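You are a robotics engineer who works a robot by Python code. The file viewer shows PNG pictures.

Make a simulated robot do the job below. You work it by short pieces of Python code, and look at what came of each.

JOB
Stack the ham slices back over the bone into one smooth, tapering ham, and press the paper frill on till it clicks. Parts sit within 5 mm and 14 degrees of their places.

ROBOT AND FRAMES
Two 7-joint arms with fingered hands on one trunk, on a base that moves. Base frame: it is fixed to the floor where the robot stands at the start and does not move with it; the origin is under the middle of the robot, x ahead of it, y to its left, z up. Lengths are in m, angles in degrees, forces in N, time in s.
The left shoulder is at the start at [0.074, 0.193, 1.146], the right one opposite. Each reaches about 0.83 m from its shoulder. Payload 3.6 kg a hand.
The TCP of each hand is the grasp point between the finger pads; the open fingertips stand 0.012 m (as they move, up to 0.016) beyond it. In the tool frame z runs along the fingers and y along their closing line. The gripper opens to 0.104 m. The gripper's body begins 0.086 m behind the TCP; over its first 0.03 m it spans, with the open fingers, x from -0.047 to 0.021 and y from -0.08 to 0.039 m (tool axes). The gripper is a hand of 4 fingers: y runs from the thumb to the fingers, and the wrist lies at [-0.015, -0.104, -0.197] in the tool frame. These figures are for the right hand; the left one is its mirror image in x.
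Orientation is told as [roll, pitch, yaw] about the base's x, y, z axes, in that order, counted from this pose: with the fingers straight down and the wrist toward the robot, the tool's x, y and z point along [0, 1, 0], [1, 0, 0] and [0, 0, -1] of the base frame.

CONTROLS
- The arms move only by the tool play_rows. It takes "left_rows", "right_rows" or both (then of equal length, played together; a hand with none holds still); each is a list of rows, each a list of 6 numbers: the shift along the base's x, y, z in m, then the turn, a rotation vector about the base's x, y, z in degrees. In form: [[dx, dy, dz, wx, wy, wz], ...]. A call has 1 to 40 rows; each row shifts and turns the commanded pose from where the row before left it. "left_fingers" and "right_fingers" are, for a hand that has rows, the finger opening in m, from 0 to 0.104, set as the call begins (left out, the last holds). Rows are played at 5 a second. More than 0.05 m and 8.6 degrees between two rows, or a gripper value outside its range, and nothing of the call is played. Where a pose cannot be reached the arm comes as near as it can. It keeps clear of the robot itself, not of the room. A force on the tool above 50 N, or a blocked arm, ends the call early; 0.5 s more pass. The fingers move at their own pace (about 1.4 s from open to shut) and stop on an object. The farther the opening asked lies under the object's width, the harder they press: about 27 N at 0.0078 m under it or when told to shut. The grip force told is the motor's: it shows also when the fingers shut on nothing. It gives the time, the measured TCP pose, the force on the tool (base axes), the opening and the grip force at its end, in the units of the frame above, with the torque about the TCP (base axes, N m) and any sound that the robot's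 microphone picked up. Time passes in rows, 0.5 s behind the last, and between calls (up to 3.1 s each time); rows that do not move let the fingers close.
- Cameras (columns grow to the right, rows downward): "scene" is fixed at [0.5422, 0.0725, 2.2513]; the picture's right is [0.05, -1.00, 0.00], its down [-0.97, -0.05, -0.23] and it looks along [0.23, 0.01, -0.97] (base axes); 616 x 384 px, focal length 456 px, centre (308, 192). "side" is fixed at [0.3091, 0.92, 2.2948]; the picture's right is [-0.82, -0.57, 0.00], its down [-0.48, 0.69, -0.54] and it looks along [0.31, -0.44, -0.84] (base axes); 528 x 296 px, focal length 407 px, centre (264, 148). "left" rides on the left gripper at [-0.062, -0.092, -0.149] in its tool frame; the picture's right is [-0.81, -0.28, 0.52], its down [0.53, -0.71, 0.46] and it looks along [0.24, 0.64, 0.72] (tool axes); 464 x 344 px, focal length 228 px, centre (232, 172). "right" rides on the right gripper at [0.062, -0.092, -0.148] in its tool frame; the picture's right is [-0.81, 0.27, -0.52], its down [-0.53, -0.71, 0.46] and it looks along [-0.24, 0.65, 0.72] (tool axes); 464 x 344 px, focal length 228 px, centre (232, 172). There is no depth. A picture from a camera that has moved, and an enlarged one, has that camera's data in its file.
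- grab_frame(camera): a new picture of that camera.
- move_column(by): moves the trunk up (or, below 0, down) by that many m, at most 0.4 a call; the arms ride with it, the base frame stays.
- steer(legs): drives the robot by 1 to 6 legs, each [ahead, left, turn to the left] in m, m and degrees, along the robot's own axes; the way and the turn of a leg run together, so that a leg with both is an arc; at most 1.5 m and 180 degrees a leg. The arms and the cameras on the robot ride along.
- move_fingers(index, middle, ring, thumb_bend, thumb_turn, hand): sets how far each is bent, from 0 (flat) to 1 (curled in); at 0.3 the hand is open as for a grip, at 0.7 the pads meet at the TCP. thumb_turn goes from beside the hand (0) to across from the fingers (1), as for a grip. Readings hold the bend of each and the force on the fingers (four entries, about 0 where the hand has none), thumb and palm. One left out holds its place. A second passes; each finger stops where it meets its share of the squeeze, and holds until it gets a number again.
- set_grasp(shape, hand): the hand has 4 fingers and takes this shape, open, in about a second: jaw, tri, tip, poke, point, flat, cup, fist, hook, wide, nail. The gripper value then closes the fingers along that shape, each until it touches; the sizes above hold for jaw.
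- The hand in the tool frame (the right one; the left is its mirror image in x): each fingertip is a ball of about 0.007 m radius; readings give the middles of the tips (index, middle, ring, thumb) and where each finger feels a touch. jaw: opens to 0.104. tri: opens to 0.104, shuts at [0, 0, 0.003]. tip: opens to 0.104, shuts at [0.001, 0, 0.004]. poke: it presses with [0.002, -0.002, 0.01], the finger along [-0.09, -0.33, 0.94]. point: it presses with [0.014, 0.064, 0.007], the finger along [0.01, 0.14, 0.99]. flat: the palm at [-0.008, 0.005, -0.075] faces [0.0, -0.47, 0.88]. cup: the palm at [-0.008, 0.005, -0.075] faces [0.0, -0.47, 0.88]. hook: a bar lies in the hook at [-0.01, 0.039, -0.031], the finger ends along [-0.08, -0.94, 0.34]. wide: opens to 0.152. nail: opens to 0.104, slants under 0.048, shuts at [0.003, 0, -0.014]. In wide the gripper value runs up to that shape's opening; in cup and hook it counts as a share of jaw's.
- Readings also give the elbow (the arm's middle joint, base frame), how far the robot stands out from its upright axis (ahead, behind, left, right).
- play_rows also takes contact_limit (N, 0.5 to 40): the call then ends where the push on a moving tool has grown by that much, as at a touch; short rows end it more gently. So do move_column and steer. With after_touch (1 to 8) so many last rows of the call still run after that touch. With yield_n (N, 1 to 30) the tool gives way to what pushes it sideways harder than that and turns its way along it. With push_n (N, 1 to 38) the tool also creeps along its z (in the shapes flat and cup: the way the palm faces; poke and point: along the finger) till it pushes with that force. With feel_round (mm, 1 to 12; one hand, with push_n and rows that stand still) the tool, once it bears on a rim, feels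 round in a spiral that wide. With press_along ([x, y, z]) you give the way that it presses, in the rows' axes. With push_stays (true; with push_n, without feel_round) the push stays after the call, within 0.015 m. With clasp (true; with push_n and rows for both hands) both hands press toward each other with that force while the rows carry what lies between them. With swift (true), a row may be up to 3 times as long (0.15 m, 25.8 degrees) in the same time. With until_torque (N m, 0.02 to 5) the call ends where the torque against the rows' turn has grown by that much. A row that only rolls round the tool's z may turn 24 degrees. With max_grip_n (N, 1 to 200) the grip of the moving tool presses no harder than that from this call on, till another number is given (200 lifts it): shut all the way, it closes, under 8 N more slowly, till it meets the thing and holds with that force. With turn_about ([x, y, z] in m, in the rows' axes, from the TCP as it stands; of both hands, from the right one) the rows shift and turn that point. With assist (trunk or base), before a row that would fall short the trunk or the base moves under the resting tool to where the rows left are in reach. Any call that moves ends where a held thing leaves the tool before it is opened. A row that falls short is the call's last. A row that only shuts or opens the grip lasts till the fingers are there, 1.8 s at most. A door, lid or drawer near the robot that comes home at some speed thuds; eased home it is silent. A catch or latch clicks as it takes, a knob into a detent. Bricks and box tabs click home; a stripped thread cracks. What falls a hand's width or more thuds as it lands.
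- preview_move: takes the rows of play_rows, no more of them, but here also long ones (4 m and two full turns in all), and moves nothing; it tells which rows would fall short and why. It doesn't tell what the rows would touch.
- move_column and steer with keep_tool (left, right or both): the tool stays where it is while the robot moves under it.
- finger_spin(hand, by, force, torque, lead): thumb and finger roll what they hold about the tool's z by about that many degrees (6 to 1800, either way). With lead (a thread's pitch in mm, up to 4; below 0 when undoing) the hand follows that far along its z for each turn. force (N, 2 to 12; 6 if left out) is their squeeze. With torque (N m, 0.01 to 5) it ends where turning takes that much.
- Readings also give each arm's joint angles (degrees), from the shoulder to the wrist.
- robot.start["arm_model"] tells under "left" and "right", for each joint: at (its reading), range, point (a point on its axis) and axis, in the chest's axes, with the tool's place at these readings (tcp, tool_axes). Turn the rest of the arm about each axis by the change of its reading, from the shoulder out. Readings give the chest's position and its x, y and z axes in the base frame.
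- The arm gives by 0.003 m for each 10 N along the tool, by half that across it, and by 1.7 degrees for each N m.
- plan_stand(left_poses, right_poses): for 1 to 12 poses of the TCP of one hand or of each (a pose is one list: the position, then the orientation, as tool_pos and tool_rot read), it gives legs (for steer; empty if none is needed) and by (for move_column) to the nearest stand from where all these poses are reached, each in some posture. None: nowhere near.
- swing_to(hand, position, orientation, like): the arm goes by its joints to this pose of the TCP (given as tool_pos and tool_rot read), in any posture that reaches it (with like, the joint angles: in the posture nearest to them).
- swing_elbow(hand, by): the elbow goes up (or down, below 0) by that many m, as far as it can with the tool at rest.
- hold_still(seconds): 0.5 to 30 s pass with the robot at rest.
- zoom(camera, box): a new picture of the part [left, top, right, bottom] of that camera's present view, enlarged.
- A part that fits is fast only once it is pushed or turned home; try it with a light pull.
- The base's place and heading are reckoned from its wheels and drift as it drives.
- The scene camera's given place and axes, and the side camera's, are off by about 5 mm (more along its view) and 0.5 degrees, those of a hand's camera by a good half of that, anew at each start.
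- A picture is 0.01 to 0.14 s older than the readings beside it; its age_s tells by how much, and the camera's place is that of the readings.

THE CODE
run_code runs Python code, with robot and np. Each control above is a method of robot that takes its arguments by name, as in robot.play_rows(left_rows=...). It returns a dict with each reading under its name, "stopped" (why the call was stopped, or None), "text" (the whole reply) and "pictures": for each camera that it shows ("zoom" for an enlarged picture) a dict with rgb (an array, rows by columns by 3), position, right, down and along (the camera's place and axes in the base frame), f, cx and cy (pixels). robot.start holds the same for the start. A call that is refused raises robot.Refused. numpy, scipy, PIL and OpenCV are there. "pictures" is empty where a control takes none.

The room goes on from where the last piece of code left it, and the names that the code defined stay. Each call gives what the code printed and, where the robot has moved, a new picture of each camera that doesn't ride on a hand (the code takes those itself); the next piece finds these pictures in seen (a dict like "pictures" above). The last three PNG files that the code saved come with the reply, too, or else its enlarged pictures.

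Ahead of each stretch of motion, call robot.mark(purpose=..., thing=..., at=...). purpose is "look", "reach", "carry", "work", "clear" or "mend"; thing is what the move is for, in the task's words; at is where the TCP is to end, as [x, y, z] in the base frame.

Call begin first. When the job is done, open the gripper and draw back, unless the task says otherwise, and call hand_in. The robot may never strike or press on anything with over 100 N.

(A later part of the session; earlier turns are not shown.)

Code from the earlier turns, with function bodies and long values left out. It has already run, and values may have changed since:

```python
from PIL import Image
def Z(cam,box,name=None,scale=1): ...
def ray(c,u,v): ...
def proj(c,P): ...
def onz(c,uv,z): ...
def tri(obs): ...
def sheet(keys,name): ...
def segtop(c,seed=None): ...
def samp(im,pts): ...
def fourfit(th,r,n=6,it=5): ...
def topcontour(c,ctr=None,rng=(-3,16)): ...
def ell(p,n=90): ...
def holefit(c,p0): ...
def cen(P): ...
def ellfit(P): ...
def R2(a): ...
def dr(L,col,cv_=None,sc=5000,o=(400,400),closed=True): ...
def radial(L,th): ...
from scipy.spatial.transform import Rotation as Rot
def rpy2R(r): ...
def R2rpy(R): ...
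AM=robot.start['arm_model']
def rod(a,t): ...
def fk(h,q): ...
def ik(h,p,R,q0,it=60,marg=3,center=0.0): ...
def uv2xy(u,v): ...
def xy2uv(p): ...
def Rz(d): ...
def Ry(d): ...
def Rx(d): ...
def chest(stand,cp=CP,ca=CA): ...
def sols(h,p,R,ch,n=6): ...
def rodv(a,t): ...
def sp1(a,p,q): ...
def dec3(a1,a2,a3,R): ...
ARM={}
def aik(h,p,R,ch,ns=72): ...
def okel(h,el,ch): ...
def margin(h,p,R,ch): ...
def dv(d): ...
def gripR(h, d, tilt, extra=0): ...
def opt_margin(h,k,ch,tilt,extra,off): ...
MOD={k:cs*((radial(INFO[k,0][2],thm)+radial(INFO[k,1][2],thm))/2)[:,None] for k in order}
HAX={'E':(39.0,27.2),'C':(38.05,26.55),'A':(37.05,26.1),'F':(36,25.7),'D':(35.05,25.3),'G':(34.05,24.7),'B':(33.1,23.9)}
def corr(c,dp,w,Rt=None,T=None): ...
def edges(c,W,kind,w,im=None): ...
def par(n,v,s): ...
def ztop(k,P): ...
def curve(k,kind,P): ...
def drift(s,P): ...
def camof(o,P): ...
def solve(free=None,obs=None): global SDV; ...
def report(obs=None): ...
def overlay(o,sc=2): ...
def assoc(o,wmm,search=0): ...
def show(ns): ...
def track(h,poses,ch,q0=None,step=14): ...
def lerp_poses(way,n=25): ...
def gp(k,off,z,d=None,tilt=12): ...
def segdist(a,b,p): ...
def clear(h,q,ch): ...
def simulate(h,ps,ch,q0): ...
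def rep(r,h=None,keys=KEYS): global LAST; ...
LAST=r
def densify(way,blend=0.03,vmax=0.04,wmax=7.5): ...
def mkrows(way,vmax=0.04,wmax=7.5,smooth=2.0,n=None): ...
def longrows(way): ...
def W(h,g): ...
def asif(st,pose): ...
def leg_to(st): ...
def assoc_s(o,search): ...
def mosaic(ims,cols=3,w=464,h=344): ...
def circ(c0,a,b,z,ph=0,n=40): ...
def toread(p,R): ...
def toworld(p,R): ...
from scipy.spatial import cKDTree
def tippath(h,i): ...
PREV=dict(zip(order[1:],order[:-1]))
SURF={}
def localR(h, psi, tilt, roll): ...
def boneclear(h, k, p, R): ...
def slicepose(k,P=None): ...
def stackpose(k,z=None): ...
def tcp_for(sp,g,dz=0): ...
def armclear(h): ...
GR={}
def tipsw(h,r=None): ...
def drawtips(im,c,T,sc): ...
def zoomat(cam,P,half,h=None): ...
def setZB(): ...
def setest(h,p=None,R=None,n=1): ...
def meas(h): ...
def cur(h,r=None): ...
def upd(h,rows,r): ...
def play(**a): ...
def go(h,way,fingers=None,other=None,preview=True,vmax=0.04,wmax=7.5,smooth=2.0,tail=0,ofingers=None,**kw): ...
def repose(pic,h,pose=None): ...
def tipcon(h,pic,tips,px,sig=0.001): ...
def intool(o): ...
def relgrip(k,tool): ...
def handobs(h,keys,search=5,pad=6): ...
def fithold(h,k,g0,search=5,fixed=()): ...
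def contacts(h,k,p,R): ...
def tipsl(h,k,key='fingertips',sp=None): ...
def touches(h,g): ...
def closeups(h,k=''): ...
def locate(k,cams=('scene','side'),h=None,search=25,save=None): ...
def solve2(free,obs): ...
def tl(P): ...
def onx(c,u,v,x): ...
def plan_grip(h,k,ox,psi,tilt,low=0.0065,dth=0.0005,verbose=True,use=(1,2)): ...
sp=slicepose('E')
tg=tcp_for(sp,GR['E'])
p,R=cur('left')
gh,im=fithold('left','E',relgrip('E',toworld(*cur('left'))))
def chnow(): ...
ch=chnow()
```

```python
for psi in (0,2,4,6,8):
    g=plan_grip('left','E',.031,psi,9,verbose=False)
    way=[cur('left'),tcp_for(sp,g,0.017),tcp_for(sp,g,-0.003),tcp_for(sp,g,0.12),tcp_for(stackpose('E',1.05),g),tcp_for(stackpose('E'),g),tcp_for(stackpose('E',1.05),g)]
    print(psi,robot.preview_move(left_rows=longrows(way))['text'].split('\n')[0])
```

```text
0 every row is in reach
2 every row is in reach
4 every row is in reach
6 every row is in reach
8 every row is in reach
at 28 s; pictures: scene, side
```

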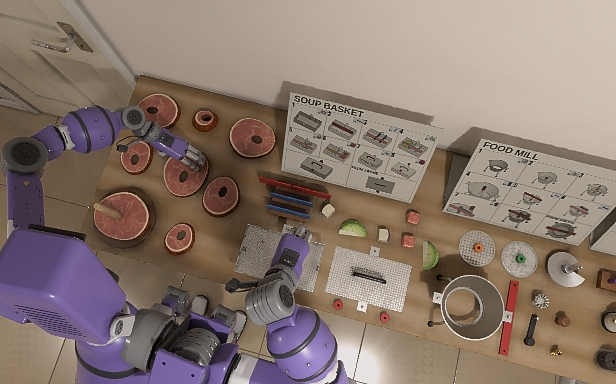

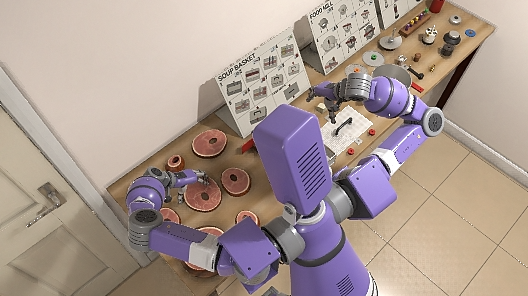

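```python
GR['E']=plan_grip('left','E',.0305,5,9); tg=tcp_for(sp,GR['E'])
tool=(sp[0]+sp[1]@gh[0],sp[1]@gh[1]); pv,Rv=toread(*tool); setest('left',(pv*2+meas('left')[0])/3,n=3)
robot.mark(purpose='mend',thing='largest ham slice',at=tg[0].tolist())
p,R=cur('left')
r=go('left',[(p+[0,0,0.002],R),tcp_for(sp,GR['E'],0.016),tcp_for(sp,GR['E'],0.001)],fingers=0.147,vmax=0.005,wmax=1.5,smooth=1,contact_limit=4)
gh,im=fithold('left','E',relgrip('E',toworld(*cur('left')))); Image.fromarray(im).save('a.png'); print(gh[0]-GR['E'][0],np.degrees(Rot.from_matrix(gh[1]@GR['E'][1].T).as_rotvec()).round(1)); touches('left',gh)
```

```text
E left p [30.2  3.5  3. ] roll 1.9 R z [-0.15 -0.05 -0.99] bone clearance 2.4
   index [ 32.4 -70.   12.7] tool [-5.6 73.6 -6.4] off-line 16 up 15 gap 8.1
   middle [ 48.2 -69.2   9.1] tool [10.6 74.2 -5.3] off-line 20 up 21 gap 8.2
   ring [ 65.4 -64.3   6.5] tool [28.2 70.8 -5.6] off-line 22 up 19 gap 13.5
   thumb [24.4 77.8  7.1] tool [  0.1 -74.3  -6.6] off-line 22 up 16 gap 10.6
t 29.7 stopped: None
left tool_pos [0.9236, 0.484, 0.8645]; tool_rot [-9.1, -1.7, -100.1]; contact_force [-0.8, -0.1, -0.3]; ft_torque [0.0, 0.0, 0.04]; gripper_width 0.1468; grasp_force 0.0; bend [0.16, 0.18, 0.15, 0.0, 1.0]; finger forces [0.0, 0.0, 0.0, 0.0, 0.1, 0.1]; fingertips [[-0.0063, 0.0797, -0.0122], [0.0111, 0.0796, -0.0105], [0.0277, 0.0808, -0.0148], [0.0005, -0.0806, -0.0121]]; joint angles [-67.6, 144.1, 52.0, 75.5, 153.4, -43.9, -80.0]; elbow [0.8217, 0.7588, 1.2183]
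base [0.4106, 0.512, -17.2] chest [0.4445, 0.4993, 1.2397] {"left joints allow a turn about the tool's z of": [0.0, -30.0]}
9 rows; reading off target mm [ 1.  -2.   1.5] deg [0.21 0.06 0.17] arm-bone 0.112
held E shift mm [-0.4 -0.3 -0.4] turn deg [-0.2 -0.1 -0.1] [('top', 80, 0.24), ('hole', 40, 0.26)]
[ 0.00079314 -0.00007464  0.00174634] [0.3 0.1 0.1]
   index [ 34.2 -76.   20. ] touch None
   middle [ 51.  -74.4  15.6] touch None
   ring [ 68.1 -73.9  17.3] touch None
   thumb [25.7 84.2 14.4] touch None
at 30 s; pictures: scene, side, a.png
```

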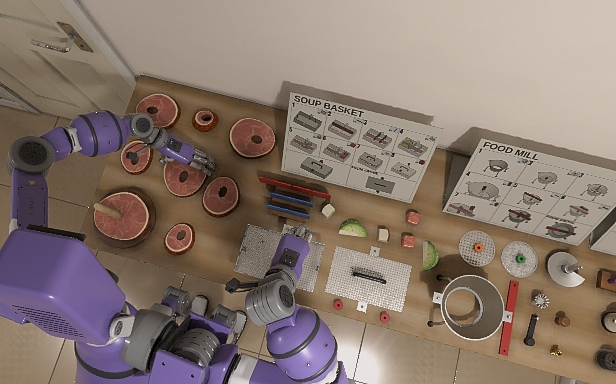

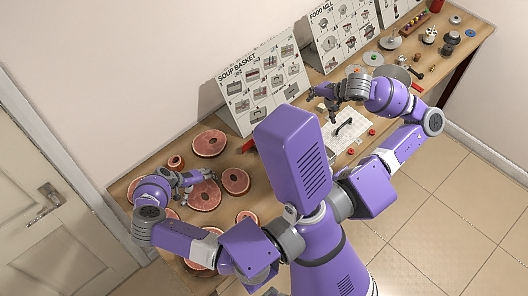

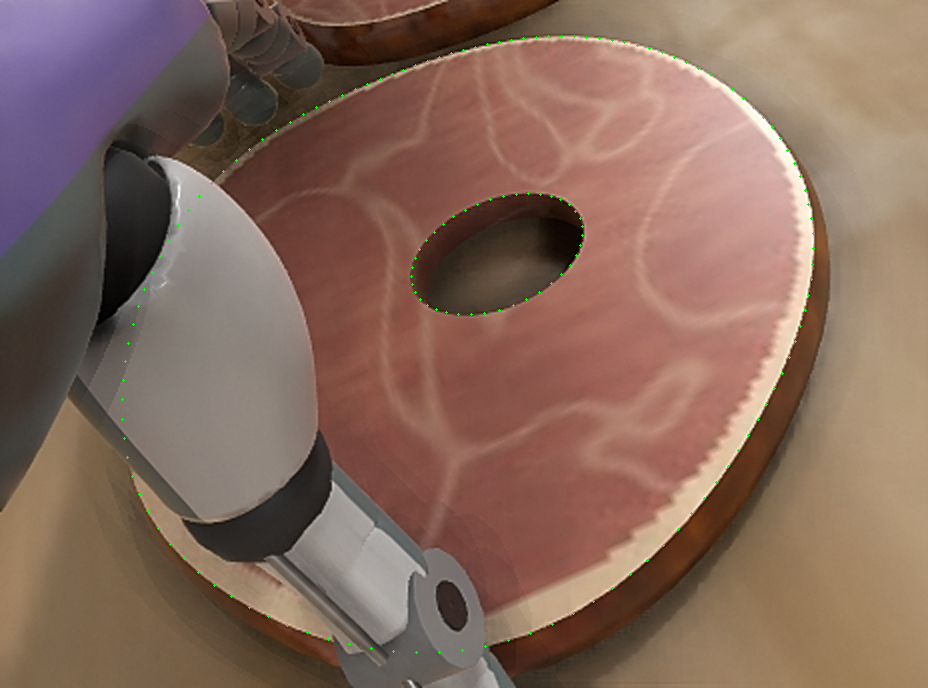

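```python
r=play(left_rows=[[0,0,-0.002,0,0,0]],max_grip_n=18)
def fingers(h,**a):
    r=robot.move_fingers(hand=h,**a); rep(r,h); return r
r=fingers('left',middle=0.34,ring=0.36,thumb_bend=0.36)
gh,im=fithold('left','E',gh); Image.fromarray(im).save('a.png'); print(gh[0]-GR['E'][0]); touches('left',gh); closeups('left')
```

```text
t 30.1 stopped: None
left tool_pos [0.9234, 0.4858, 0.8619]; tool_rot [-9.1, -1.7, -100.1]; contact_force [0.5, 0.0, 0.6]; ft_torque [-0.01, -0.02, 0.0]; gripper_width 0.1468; grasp_force 0.1; bend [0.16, 0.18, 0.15, 0.0, 1.0]; finger forces [0.0, 0.1, 0.1, 0.0, 0.1, 0.0]; fingertips [[-0.0063, 0.0797, -0.0122], [0.0111, 0.0796, -0.0105], [0.0277, 0.0808, -0.0148], [0.0005, -0.0806, -0.0121]]; joint angles [-67.6, 144.4, 51.4, 75.2, 154.2, -43.6, -80.7]; elbow [0.823, 0.7544, 1.2162]
base [0.4106, 0.512, -17.2] chest [0.4445, 0.4993, 1.2397] {"left joints allow a turn about the tool's z of": [0.0, -30.0]}
t 31.4 stopped: None
left tool_pos [0.9229, 0.487, 0.8656]; tool_rot [-8.9, -1.3, -99.7]; contact_force [-1.9, 3.7, 8.4]; ft_torque [0.23, -0.19, 0.28]; gripper_width 0.1349; grasp_force 12.2; bend [0.16, 0.2, 0.22, 0.0, 1.0]; finger forces [0.0, 4.9, 5.4, 0.0, 14.5, 0.0]; fingertips [[-0.0063, 0.0797, -0.0122], [0.0109, 0.0767, -0.0051], [0.0286, 0.0704, -0.0071], [0.0128, -0.0677, -0.0051]]; joint angles [-66.8, 144.2, 50.9, 75.9, 153.9, -43.2, -79.8]; elbow [0.822, 0.7575, 1.2214]
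base [0.4106, 0.512, -17.2] chest [0.4445, 0.5003, 1.24] {'left_mean force': [-0.82, 2.19, 4.56], 'left_touch': [None, [0.0098, 0.073, -0.0019], [0.0277, 0.0678, -0.005], [0.0124, -0.0619, -0.0054]], 'right_mean force': [-0.12, 0.05, 0.21]}
held E shift mm [ 0.5 -2.6 -1.2] turn deg [-0.3  0.2 -1.9] [('top', 83, 0.25), ('hole', 40, 0.28)]
[0.00007475 0.00351429 0.00309851]
   index [ 36.  -72.3  21. ] touch None
   middle [ 51.4 -67.5  11.3] touch [ 49.4 -64.1   8.2]
   ring [ 68.3 -59.   10.4] touch [ 66.8 -56.7   8.4]
   thumb [35.  75.9  7.6] touch [35.4 70.1  8.1]
at 31 s; pictures: scene, side, a.png, b.png
```

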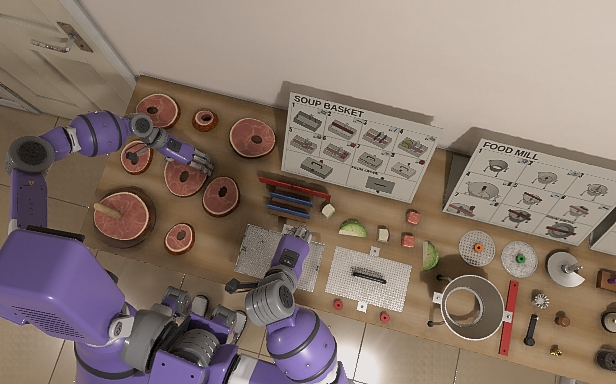

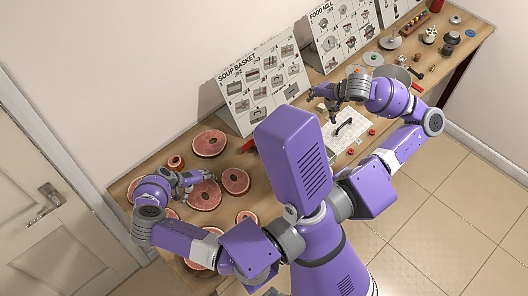

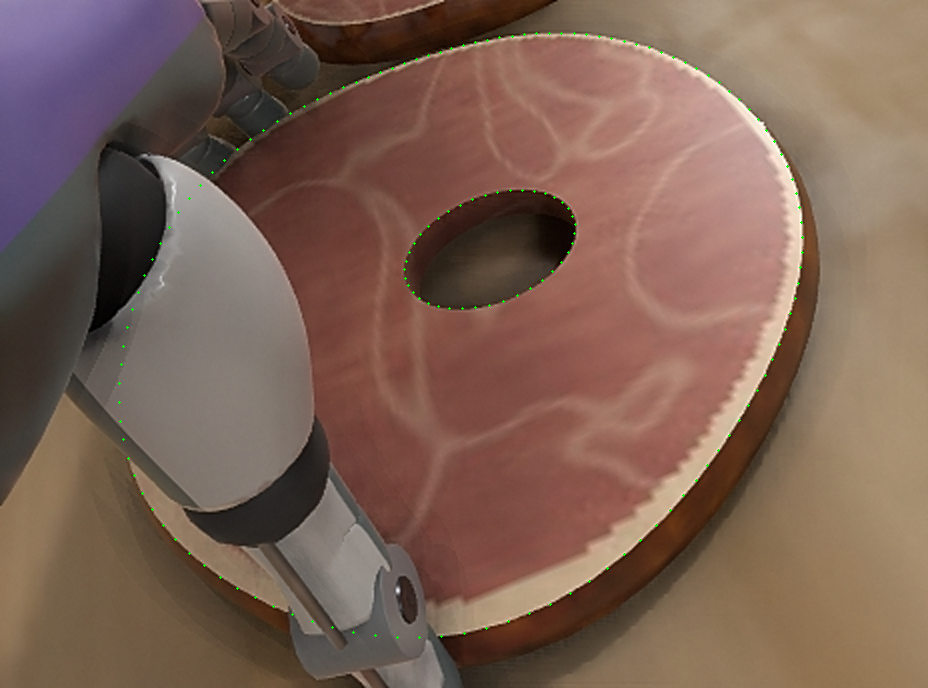

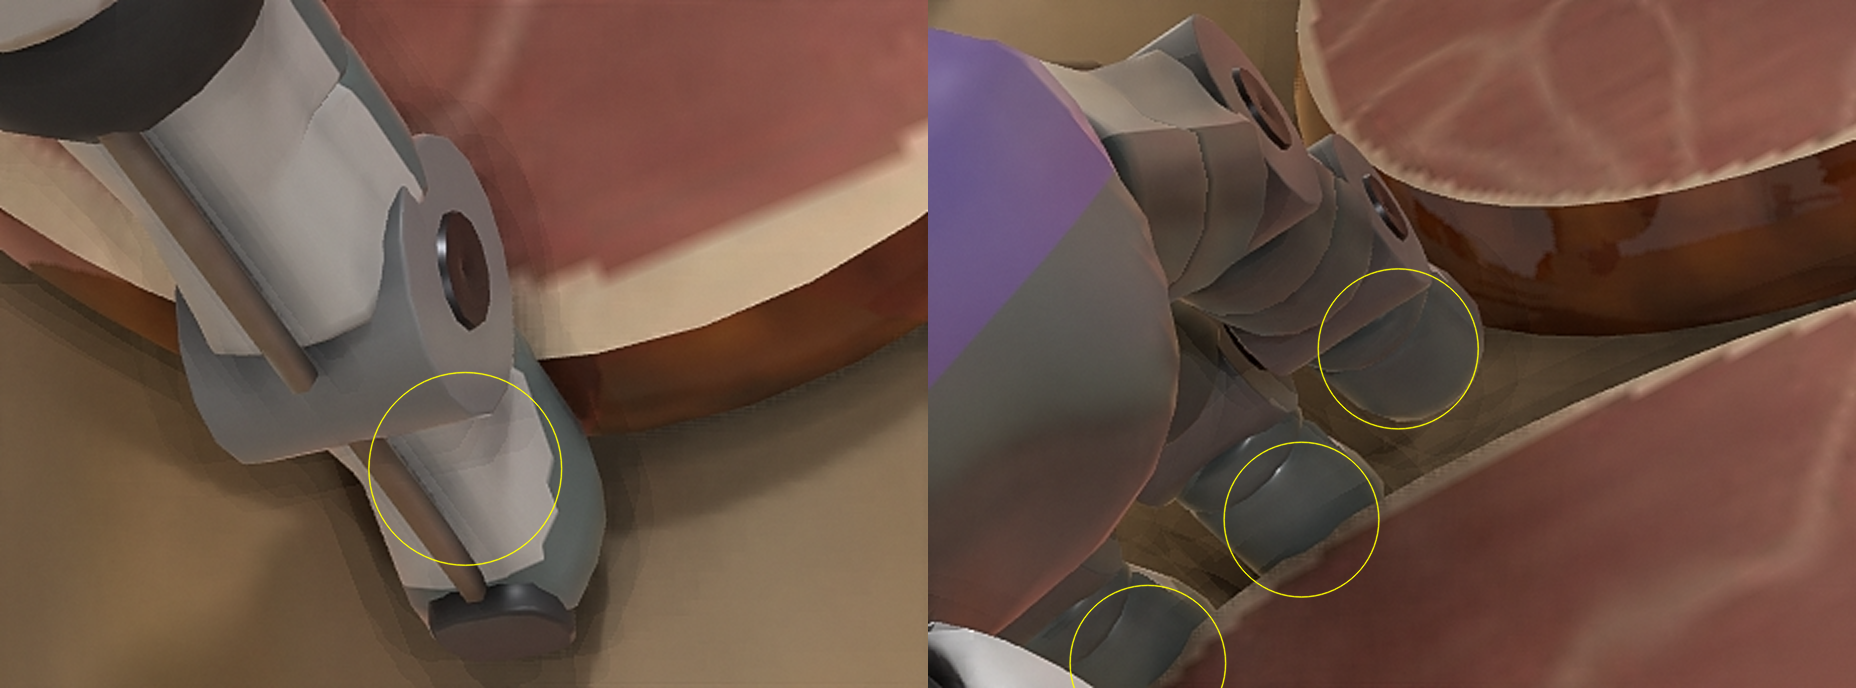

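```python
robot.mark(purpose='carry',thing='largest ham slice',at=tcp_for(stackpose('E'),gh)[0].tolist())
r=play(left_rows=[[0,0,0.002,0,0,0]]*5+[[0]*6]*3)
gh2,im=fithold('left','E',gh); Image.fromarray(im).save('a.png'); print(gh2[0]); touches('left',gh2); closeups('left')
def slicenow(h,g):
    tool=toworld(*cur(h)); Rs=tool[1]@g[1].T; ps=tool[0]-Rs@g[0]; return ps,Rs
ps,Rs=slicenow('left',gh2); print('origin height',ps[2]-sp[0][2],'normal in slice axes',(Rs.T@[0,0,1]).round(3))
```

```text
t 33.3 stopped: None
left tool_pos [0.926, 0.4865, 0.8752]; tool_rot [-8.5, -2.4, -99.9]; contact_force [1.1, 5.5, 10.2]; ft_torque [-0.43, -0.13, 0.07]; gripper_width 0.1179; grasp_force 6.6; bend [0.16, 0.22, 0.26, 0.03, 1.0]; finger forces [0.0, 3.7, 3.6, 0.0, 6.5, 0.1]; fingertips [[-0.0063, 0.0797, -0.0122], [0.0102, 0.073, -0.0023], [0.0288, 0.0659, -0.0061], [0.0183, -0.0497, 0.0002]]; joint angles [-66.3, 142.7, 53.0, 77.2, 152.1, -44.0, -78.6]; elbow [0.8195, 0.7618, 1.2223]
base [0.4106, 0.5121, -17.2] chest [0.4441, 0.4995, 1.2394] {'left_mean force': [0.56, 3.83, 7.24], 'left_touch': [None, [0.0153, 0.0766, 0.0041], [0.033, 0.0697, 0.0012], [0.0179, -0.0449, 0.0042]], 'right_mean force': [0.07, 0.14, -0.05], "left joints allow a turn about the tool's z of": [0.0, -30.0]}
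  (estimate reset; reading-command mm [3.1 0.9 3.7] [-0.7 -0.4  0.3] )
held E shift mm [ -1.  -14.3 -10. ] turn deg [ 0.8  0.3 -1.6] [('top', 82, 0.22), ('hole', 40, 0.23)]
[0.03054276 0.02237841 0.01594673]
   index [ 38.4 -56.5  32. ] touch None
   middle [ 52.1 -48.1  19.5] touch [ 56.7 -51.2  12.6]
   ring [ 69.7 -38.1  20.2] touch [ 73.4 -41.7  12.5]
   thumb [40.7 74.1 11.1] touch [40.5 69.1  7.4]
origin height 0.0002709019102963284 normal in slice axes [ 0.003 -0.003  1.   ]
at 33 s; pictures: scene, side, a.png, b.png
```

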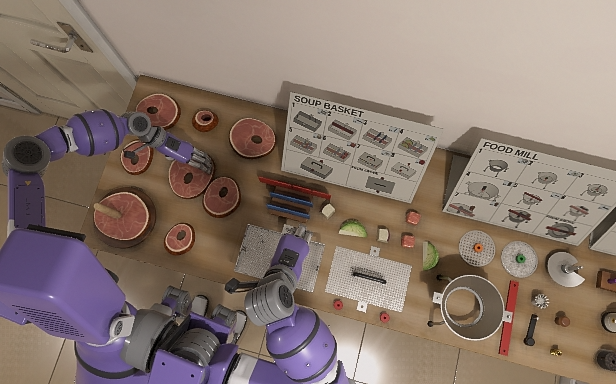

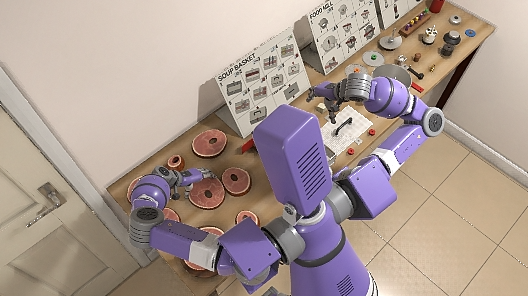

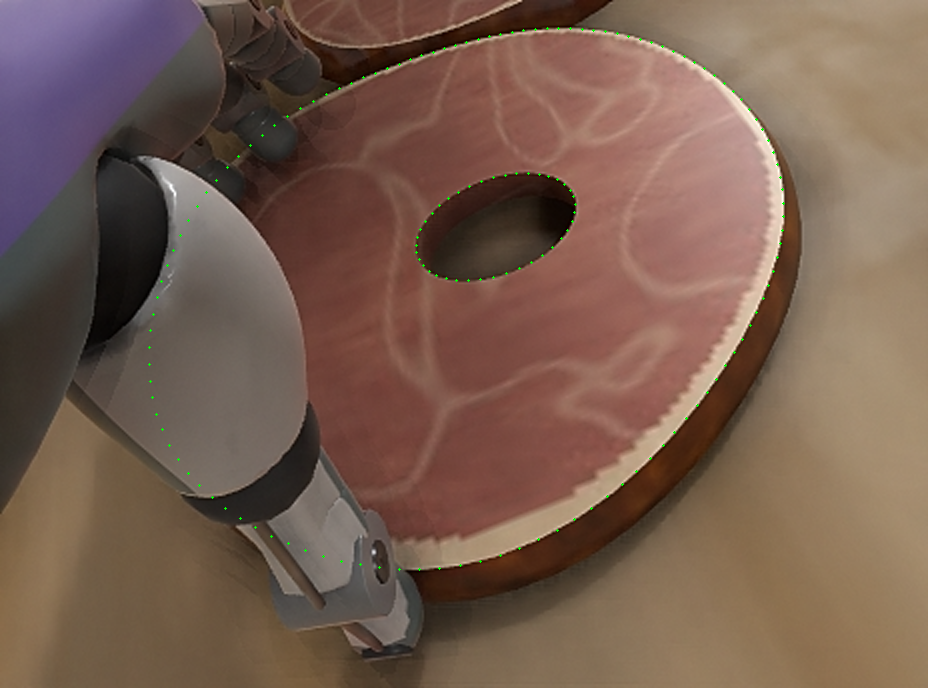

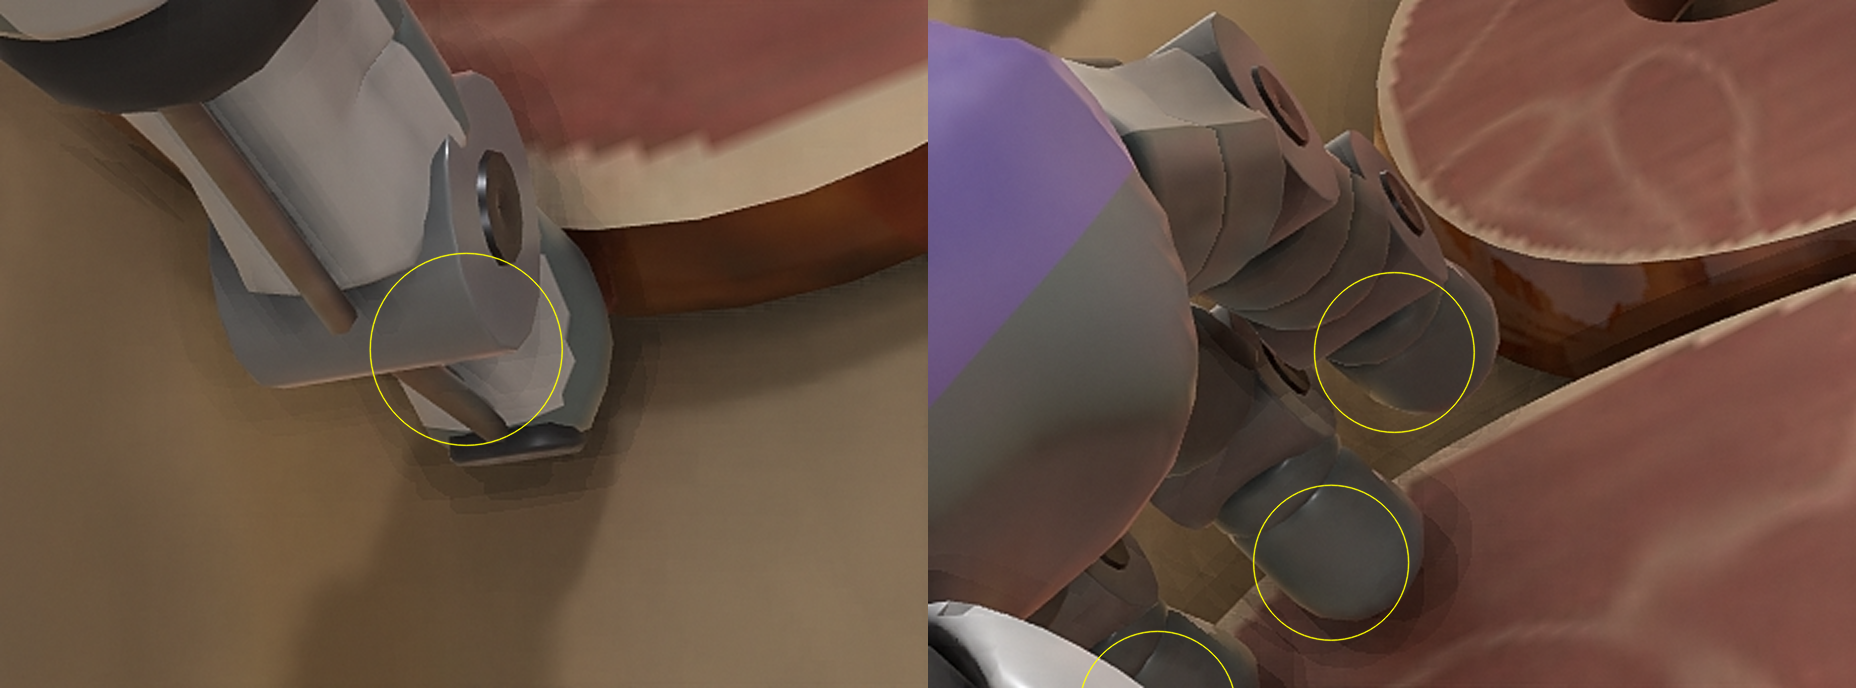

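```python
robot.mark(purpose='mend',thing='largest ham slice',at=(meas('left')[0]+[0,0,0.008]).tolist())
r=play(left_rows=[[0,0,0.004,0,0,0],[0,0,0.004,0,0,0],[0,0,0.002,0,0,0]],left_fingers=0.144)
setest('left'); locate('E',save='a.png'); locate('F',search=6)
sp=slicepose('E'); spF=slicepose('F'); Fb=(np.c_[MOD['A'],np.zeros(120)]@spF[1].T+spF[0]-sp[0])@sp[1]
print('F rim in E frame',(Fb[np.argsort(-Fb[:,1])[:30:2],:2]*1000).round().tolist())
```

```text
t 34.4 stopped: None
left tool_pos [0.9223, 0.4851, 0.8827]; tool_rot [-9.0, -1.8, -100.1]; contact_force [-0.1, -0.1, 0.4]; ft_torque [-0.03, 0.0, 0.02]; gripper_width 0.1402; grasp_force 0.0; bend [0.14, 0.18, 0.18, 0.0, 1.0]; finger forces [0.0, 0.0, 0.0, 0.1, 0.0, 0.1]; fingertips [[-0.0061, 0.0826, -0.0137], [0.0114, 0.0798, -0.0103], [0.0276, 0.0776, -0.0123], [0.0084, -0.0708, -0.0056]]; joint angles [-66.3, 142.0, 54.7, 78.1, 149.0, -45.1, -75.7]; elbow [0.8211, 0.7665, 1.2257]
base [0.4106, 0.512, -17.2] chest [0.4447, 0.4993, 1.2405] {"left joints allow a turn about the tool's z of": [10.0, -30.0]}
  (estimate reset; reading-command mm [-3.7 -1.4 -2.5] [ 0.7  0.4 -0.2] )
scene [('Et', 82, 0.17), ('Eh', 40, 0.16)]
side [('Et', 87, 0.24), ('Eh', 40, 0.23)]
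E [0.8861 0.4676] -19.4
scene [('Ft', 120, 0.19), ('Fh', 40, 0.18)]
side [('Ft', 120, 0.24), ('Fh', 40, 0.24)]
F [0.8471 0.3529] 160.2
F rim in E frame [[-20.0, -64.0], [-17.0, -64.0], [-13.0, -65.0], [-10.0, -65.0], [-35.0, -65.0], [-1.0, -66.0], [2.0, -66.0], [-42.0, -67.0], [10.0, -68.0], [13.0, -68.0], [-50.0, -70.0], [21.0, -71.0], [23.0, -72.0], [26.0, -74.0], [-60.0, -76.0]]
at 34 s; pictures: scene, side, a.png
```

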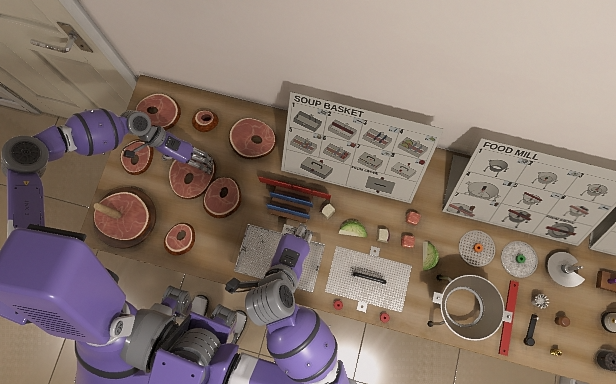

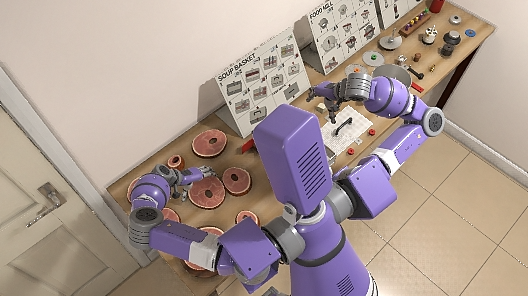

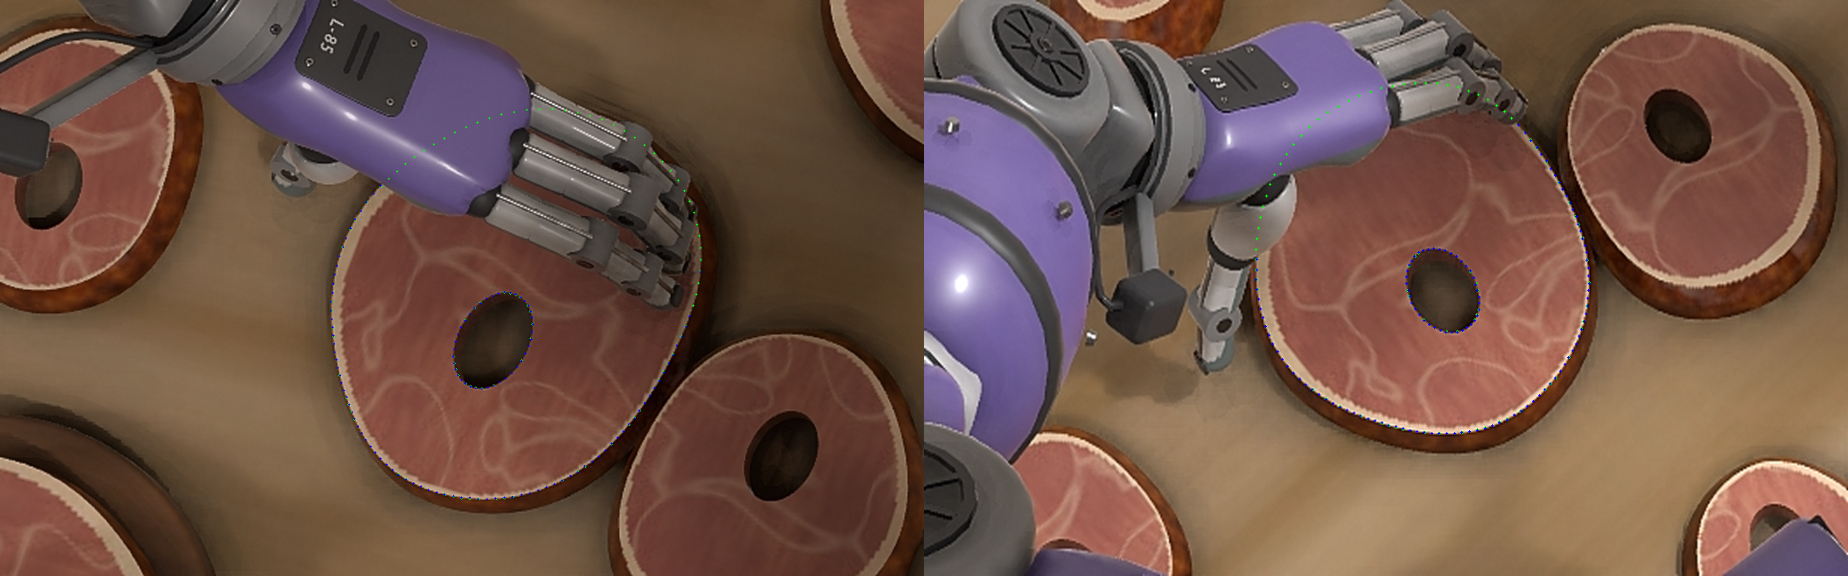

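```python
TIPS=[[[-0.0057,0.0819,-0.0145],[-0.0063,0.0797,-0.0122],[-0.0053,0.0766,-0.0098],[-0.0058,0.0598,0.0022],[-0.0063,0.0582,0.0026],[-0.006,0.007,0.004]],
      [[0.0103,0.0828,-0.014],[0.0111,0.0796,-0.0105],[0.0107,0.0768,-0.008],[0.011,0.0649,0.0],[0.0115,0.0593,0.0041],[0.011,0.007,0.004]],
      [[0.0278,0.0843,-0.0169],[0.0277,0.0808,-0.0148],[0.0282,0.077,-0.0126],[0.0272,0.0651,-0.0028],[0.0284,0.06,0.0001],[0.027,0.008,0]],
      [[-0.0002,-0.0837,-0.016],[0.0005,-0.0806,-0.0121],[-0.0004,-0.0781,-0.0102],[0.0002,-0.065,-0.001],[-0.0002,-0.0596,0.0022],[0,-0.008,0.003]]]
RAD=[0.0065,0.0065,0.0065,0.0085]
def comoff(h,k,g):
    C=contacts(h,k,*g); a,b=C[3]['pos'][:2],C[1]['pos'][:2]; t=(b-a)/np.linalg.norm(b-a); n=np.array([-t[1],t[0]]); n*=np.sign((C[2]['pos'][:2]-a)@n)
    c,A=cen(MOD[k]*.5+MOD[PREV[k]]*.5); Ah=np.pi*np.prod(HAX[k])/4e6; com=c*A/(A-Ah); return round(float((a-com)@n*1000),1),round(float((C[2]['pos'][:2]-a)@n*1000),1)
Ft=cKDTree(SURF['F'].data@spF[1].T+spF[0])
for ox,psi,tl_ in [(.019,12,5),(.019,16,5),(.019,20,5)]:
    g=plan_grip('left','E',ox,psi,tl_,low=0.0068); print('   COM off',comoff('left','E',g),'gap to F',[round(Ft.query(sp[0]+sp[1]@(g[0]+g[1]@np.array(TIPS[i][2])))[0]*1000-7,1) for i in range(3)])
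    gt=(g[0],g[1]); way=[cur('left'),tcp_for(sp,g,0.017),tcp_for(sp,g,-0.003),tcp_for(sp,g,0.12),tcp_for(stackpose('E',1.05),g),tcp_for(stackpose('E'),g),tcp_for(stackpose('E',1.05),g)]
    print(robot.preview_move(left_rows=longrows(way))['text'].split('\n')[0])
```

```text
E left p [18.6  1.7 -2.4] roll 0.5 R z [-0.08 -0.03 -1.  ] bone clearance -12.2
   index [ 30.1 -73.6   7.6] tool [-5.3 76.1 -8.9] off-line 23 up 14 gap 6.3
   middle [ 46.3 -72.3   6.5] tool [10.9 78.2 -9.3] off-line 22 up 19 gap 5.0
   ring [ 63.1 -67.3   6.7] tool [ 28.2  76.9 -10.9] off-line 21 up 20 gap 8.6
   thumb [ 2.8 78.6  7.3] tool [ -0.3 -78.4 -10.3] off-line 17 up 16 gap 7.9
   COM off (6.2, 17.4) gap to F [-1.8, 7.6, 22.7]
every row is in reach
E left p [18.6  1.3 -2.7] roll 0.5 R z [-0.08 -0.03 -1.  ] bone clearance -9.6
   index [ 35.4 -73.3   7.6] tool [-5.3 76.4 -9.1] off-line 23 up 15 gap 6.0
   middle [ 51.7 -71.1   6.8] tool [11.  78.7 -9.8] off-line 19 up 17 gap 4.4
   ring [ 67.9 -65.    6.9] tool [ 28.1  77.4 -11.4] off-line 19 up 18 gap 8.0
   thumb [-2.4 77.4  7.4] tool [ -0.1 -78.9 -10.8] off-line 17 up 16 gap 7.5
   COM off (6.4, 17.3) gap to F [1.2, 11.8, 27.9]
every row is in reach
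E left p [18.7  0.8 -3.1] roll 0.5 R z [-0.08 -0.04 -1.  ] bone clearance -14.1
   index [ 40.8 -72.9   7.6] tool [-5.4 76.9 -9.6] off-line 28 up 19 gap 5.5
   middle [ 57.  -69.5   6.9] tool [ 11.1  79.3 -10.3] off-line 20 up 17 gap 3.8
   ring [ 72.6 -62.4   6.9] tool [ 28.1  77.9 -11.8] off-line 23 up 22 gap 7.6
   thumb [-7.6 75.5  7.2] tool [ -0.  -79.1 -11. ] off-line 16 up 15 gap 6.9
   COM off (6.4, 17.2) gap to F [4.5, 16.4, 33.1]
every row is in reach
at 34 s; pictures: scene, side
```

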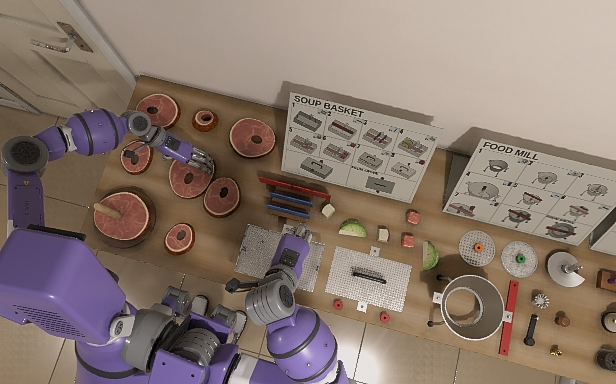

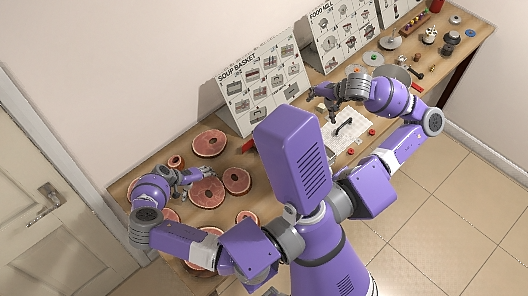

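```python
g=plan_grip('left','E',.021,18,9.5,low=0.0078); GR['E']=g; print(comoff('left','E',g),'gap to F',[round(Ft.query(sp[0]+sp[1]@(g[0]+g[1]@np.array(TIPS[i][0])))[0]*1000-7,1) for i in range(3)])
tg=tcp_for(sp,g); robot.mark(purpose='mend',thing='largest ham slice',at=tg[0].tolist())
r=go('left',[tcp_for(sp,g,0.017),tcp_for(sp,g,0.0005)],fingers=0.151,vmax=0.005,wmax=2.5,smooth=1,contact_limit=4)
gh,im=fithold('left','E',relgrip('E',toworld(*cur('left')))); Image.fromarray(im).save('a.png'); print(gh[0]-GR['E'][0],np.degrees(Rot.from_matrix(gh[1]@GR['E'][1].T).as_rotvec()).round(1)); touches('left',gh)
```

```text
E left p [20.4  1.7 -0.1] roll 1.4 R z [-0.15 -0.07 -0.99] bone clearance -7.0
   index [ 40.7 -71.8  11.6] tool [-5.3 76.4 -9.1] off-line 24 up 14 gap 6.2
   middle [ 56.7 -68.8   9.4] tool [10.9 78.5 -9.5] off-line 18 up 17 gap 4.7
   ring [ 72.6 -61.9   7.9] tool [ 28.2  76.9 -10.9] off-line 24 up 22 gap 8.7
   thumb [-2.8 76.8  8.2] tool [ -0.3 -78.4 -10.3] off-line 18 up 16 gap 7.9
(8.8, 17.3) gap to F [6.9, 18.0, 32.8]
t 36.5 stopped: None
left tool_pos [0.9077, 0.4685, 0.8586]; tool_rot [-9.7, -1.3, -90.8]; contact_force [-0.3, 0.0, 0.5]; ft_torque [0.03, 0.04, -0.01]; gripper_width 0.1513; grasp_force 0.1; bend [0.14, 0.16, 0.13, 0.0, 1.0]; finger forces [0.0, 0.0, 0.0, 0.0, 0.0, 0.0]; fingertips [[-0.0061, 0.0824, -0.0138], [0.0109, 0.0828, -0.0136], [0.0275, 0.0835, -0.0161], [-0.0002, -0.083, -0.015]]; joint angles [-66.9, 142.4, 51.7, 83.8, 147.9, -32.4, -66.5]; elbow [0.8203, 0.7645, 1.2188]
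base [0.4106, 0.512, -17.2] chest [0.4447, 0.4994, 1.2405] {"left joints allow a turn about the tool's z of": [10.0, -20.0]}
9 rows; reading off target mm [-0.1  0.2 -0.7] deg [ 0.1   0.2  -0.11] arm-bone 0.1
held E shift mm [-0.3 -0.4  0.8] turn deg [-0.1  0.1 -0.1] [('top', 93, 0.22), ('hole', 40, 0.26)]
[ 0.00023254  0.00053751 -0.00061576] [0.1 0.1 0. ]
   index [ 42.9 -76.9  15.7] touch None
   middle [ 58.9 -72.1  12.7] touch None
   ring [ 75.1 -67.5  12.4] touch None
   thumb [-3.3 82.  12.3] touch None
at 36 s; pictures: scene, side, a.png
```

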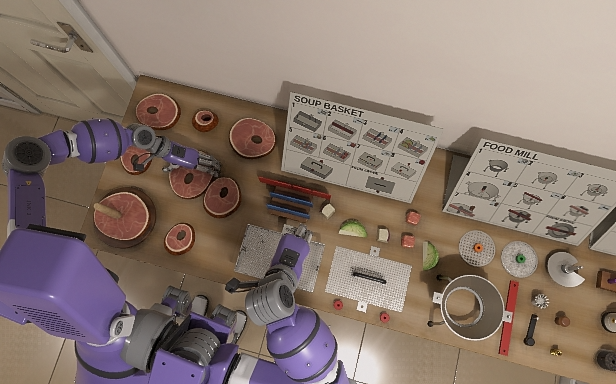

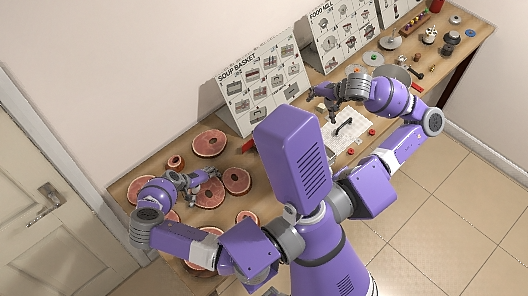

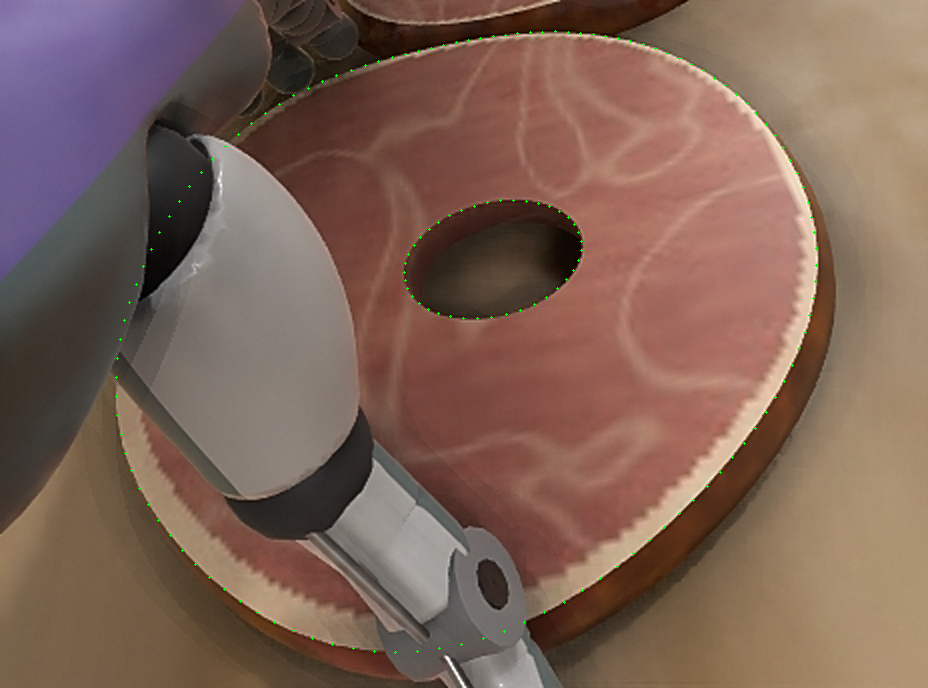

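```python
r=play(left_rows=[[0]*6]*3,left_fingers=0.122,max_grip_n=20)
gh,im=fithold('left','E',gh); Image.fromarray(im).save('a.png'); print(gh[0]); touches('left',gh)
```

```text
t 37.7 stopped: None
left tool_pos [0.908, 0.4677, 0.8599]; tool_rot [-9.6, -1.4, -90.7]; contact_force [-0.4, -0.1, 5.3]; ft_torque [-0.1, -0.03, -0.03]; gripper_width 0.1377; grasp_force 4.8; bend [0.21, 0.2, 0.19, 0.0, 1.0]; finger forces [2.7, 2.6, 0.9, 0.0, 5.8, 0.0]; fingertips [[-0.0053, 0.0748, -0.0066], [0.0113, 0.0765, -0.008], [0.0268, 0.0762, -0.0112], [-0.0019, -0.0782, -0.0085]]; joint angles [-66.8, 142.3, 51.8, 83.9, 147.9, -32.5, -66.6]; elbow [0.8226, 0.7663, 1.2207]
base [0.4106, 0.512, -17.2] chest [0.4443, 0.4995, 1.2406] {'left_mean force': [-0.18, -0.1, 3.36], 'left_touch': [[-0.0047, 0.0698, -0.0053], [0.0108, 0.0725, -0.006], [0.0271, 0.0706, -0.0087], [0.0008, -0.0684, -0.0128]], 'right_mean force': [0.1, 0.1, -0.03], "left joints allow a turn about the tool's z of": [10.0, -20.0]}
held E shift mm [-0.6  0.2 -1.9] turn deg [ 0.2  0.1 -0.1] [('top', 89, 0.25), ('hole', 40, 0.25)]
[0.02125606 0.00207407 0.00115763]
   index [ 40.8 -70.   10.4] touch [ 39.6 -65.2   8.9]
   middle [ 57.1 -66.4   9.1] touch [ 55.1 -63.    7.1]
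   ring [ 72.  -61.2   9.7] touch [ 70.2 -56.    7.1]
   thumb [-3.9 76.3  7.9] touch [ 2.4 68.2 11.9]
at 38 s; pictures: scene, side, a.png
```

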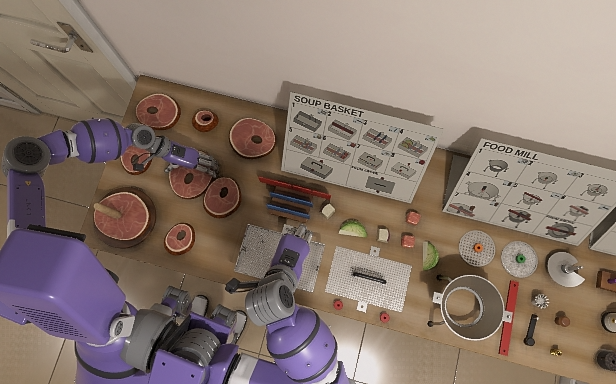

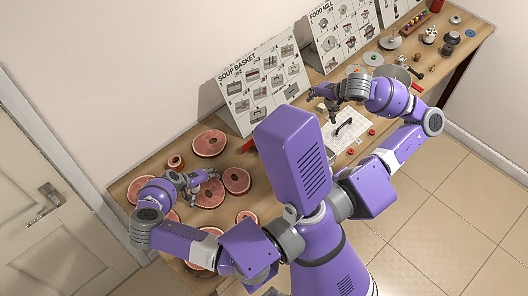

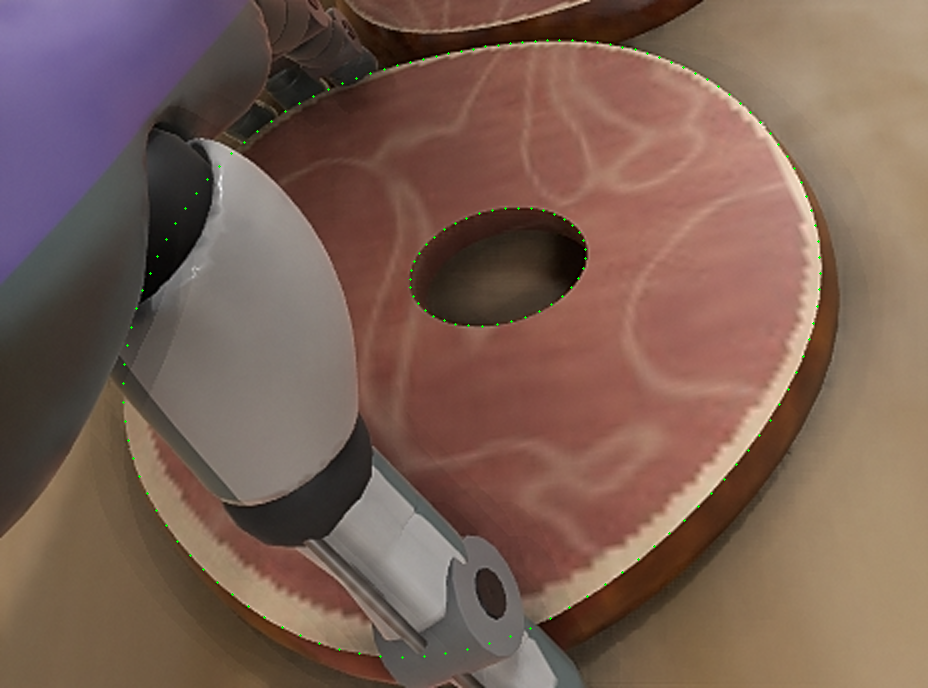

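```python
r=fingers('left',index=0.1,middle=0.28,ring=0.28)
gh,im=fithold('left','E',gh); Image.fromarray(im).save('a.png'); print(gh[0]); touches('left',gh); closeups('left')
```

```text
t 38.6 stopped: None
left tool_pos [0.9084, 0.4685, 0.8618]; tool_rot [-9.4, -1.9, -90.6]; contact_force [-0.4, 1.3, 7.4]; ft_torque [-0.33, -0.09, -0.06]; gripper_width 0.1505; grasp_force 5.3; bend [0.1, 0.19, 0.19, 0.0, 1.0]; finger forces [0.0, 5.4, 1.8, 0.0, 4.0, 0.1]; fingertips [[-0.0086, 0.087, -0.0162], [0.0117, 0.0773, -0.0049], [0.0275, 0.0764, -0.0078], [-0.0001, -0.0777, -0.0106]]; joint angles [-66.9, 141.9, 52.2, 84.1, 148.0, -32.3, -67.0]; elbow [0.8173, 0.7687, 1.2196]
base [0.4106, 0.512, -17.2] chest [0.4451, 0.4996, 1.2403] {'left_mean force': [-0.64, 1.17, 6.33], 'left_touch': [None, [0.0132, 0.0782, -0.0006], [0.028, 0.0703, -0.0068], [0.0009, -0.0675, -0.0126]], 'right_mean force': [-0.04, 0.33, 0.03]}
held E shift mm [-0.1 -0.2 -1. ] turn deg [0.3 0.3 0.1] [('top', 90, 0.23), ('hole', 40, 0.25)]
[0.02133657 0.00220699 0.00221554]
   index [ 42.8 -81.7  22.4] touch None
   middle [ 57.2 -67.2   7.6] touch [ 58.3 -68.    3.2]
   ring [ 72.2 -61.3   7.9] touch [ 70.6 -55.5   6.7]
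   thumb [-1.6 76.8 10.2] touch [ 2.8 67.6 12.3]
at 39 s; pictures: scene, side, a.png, b.png
```

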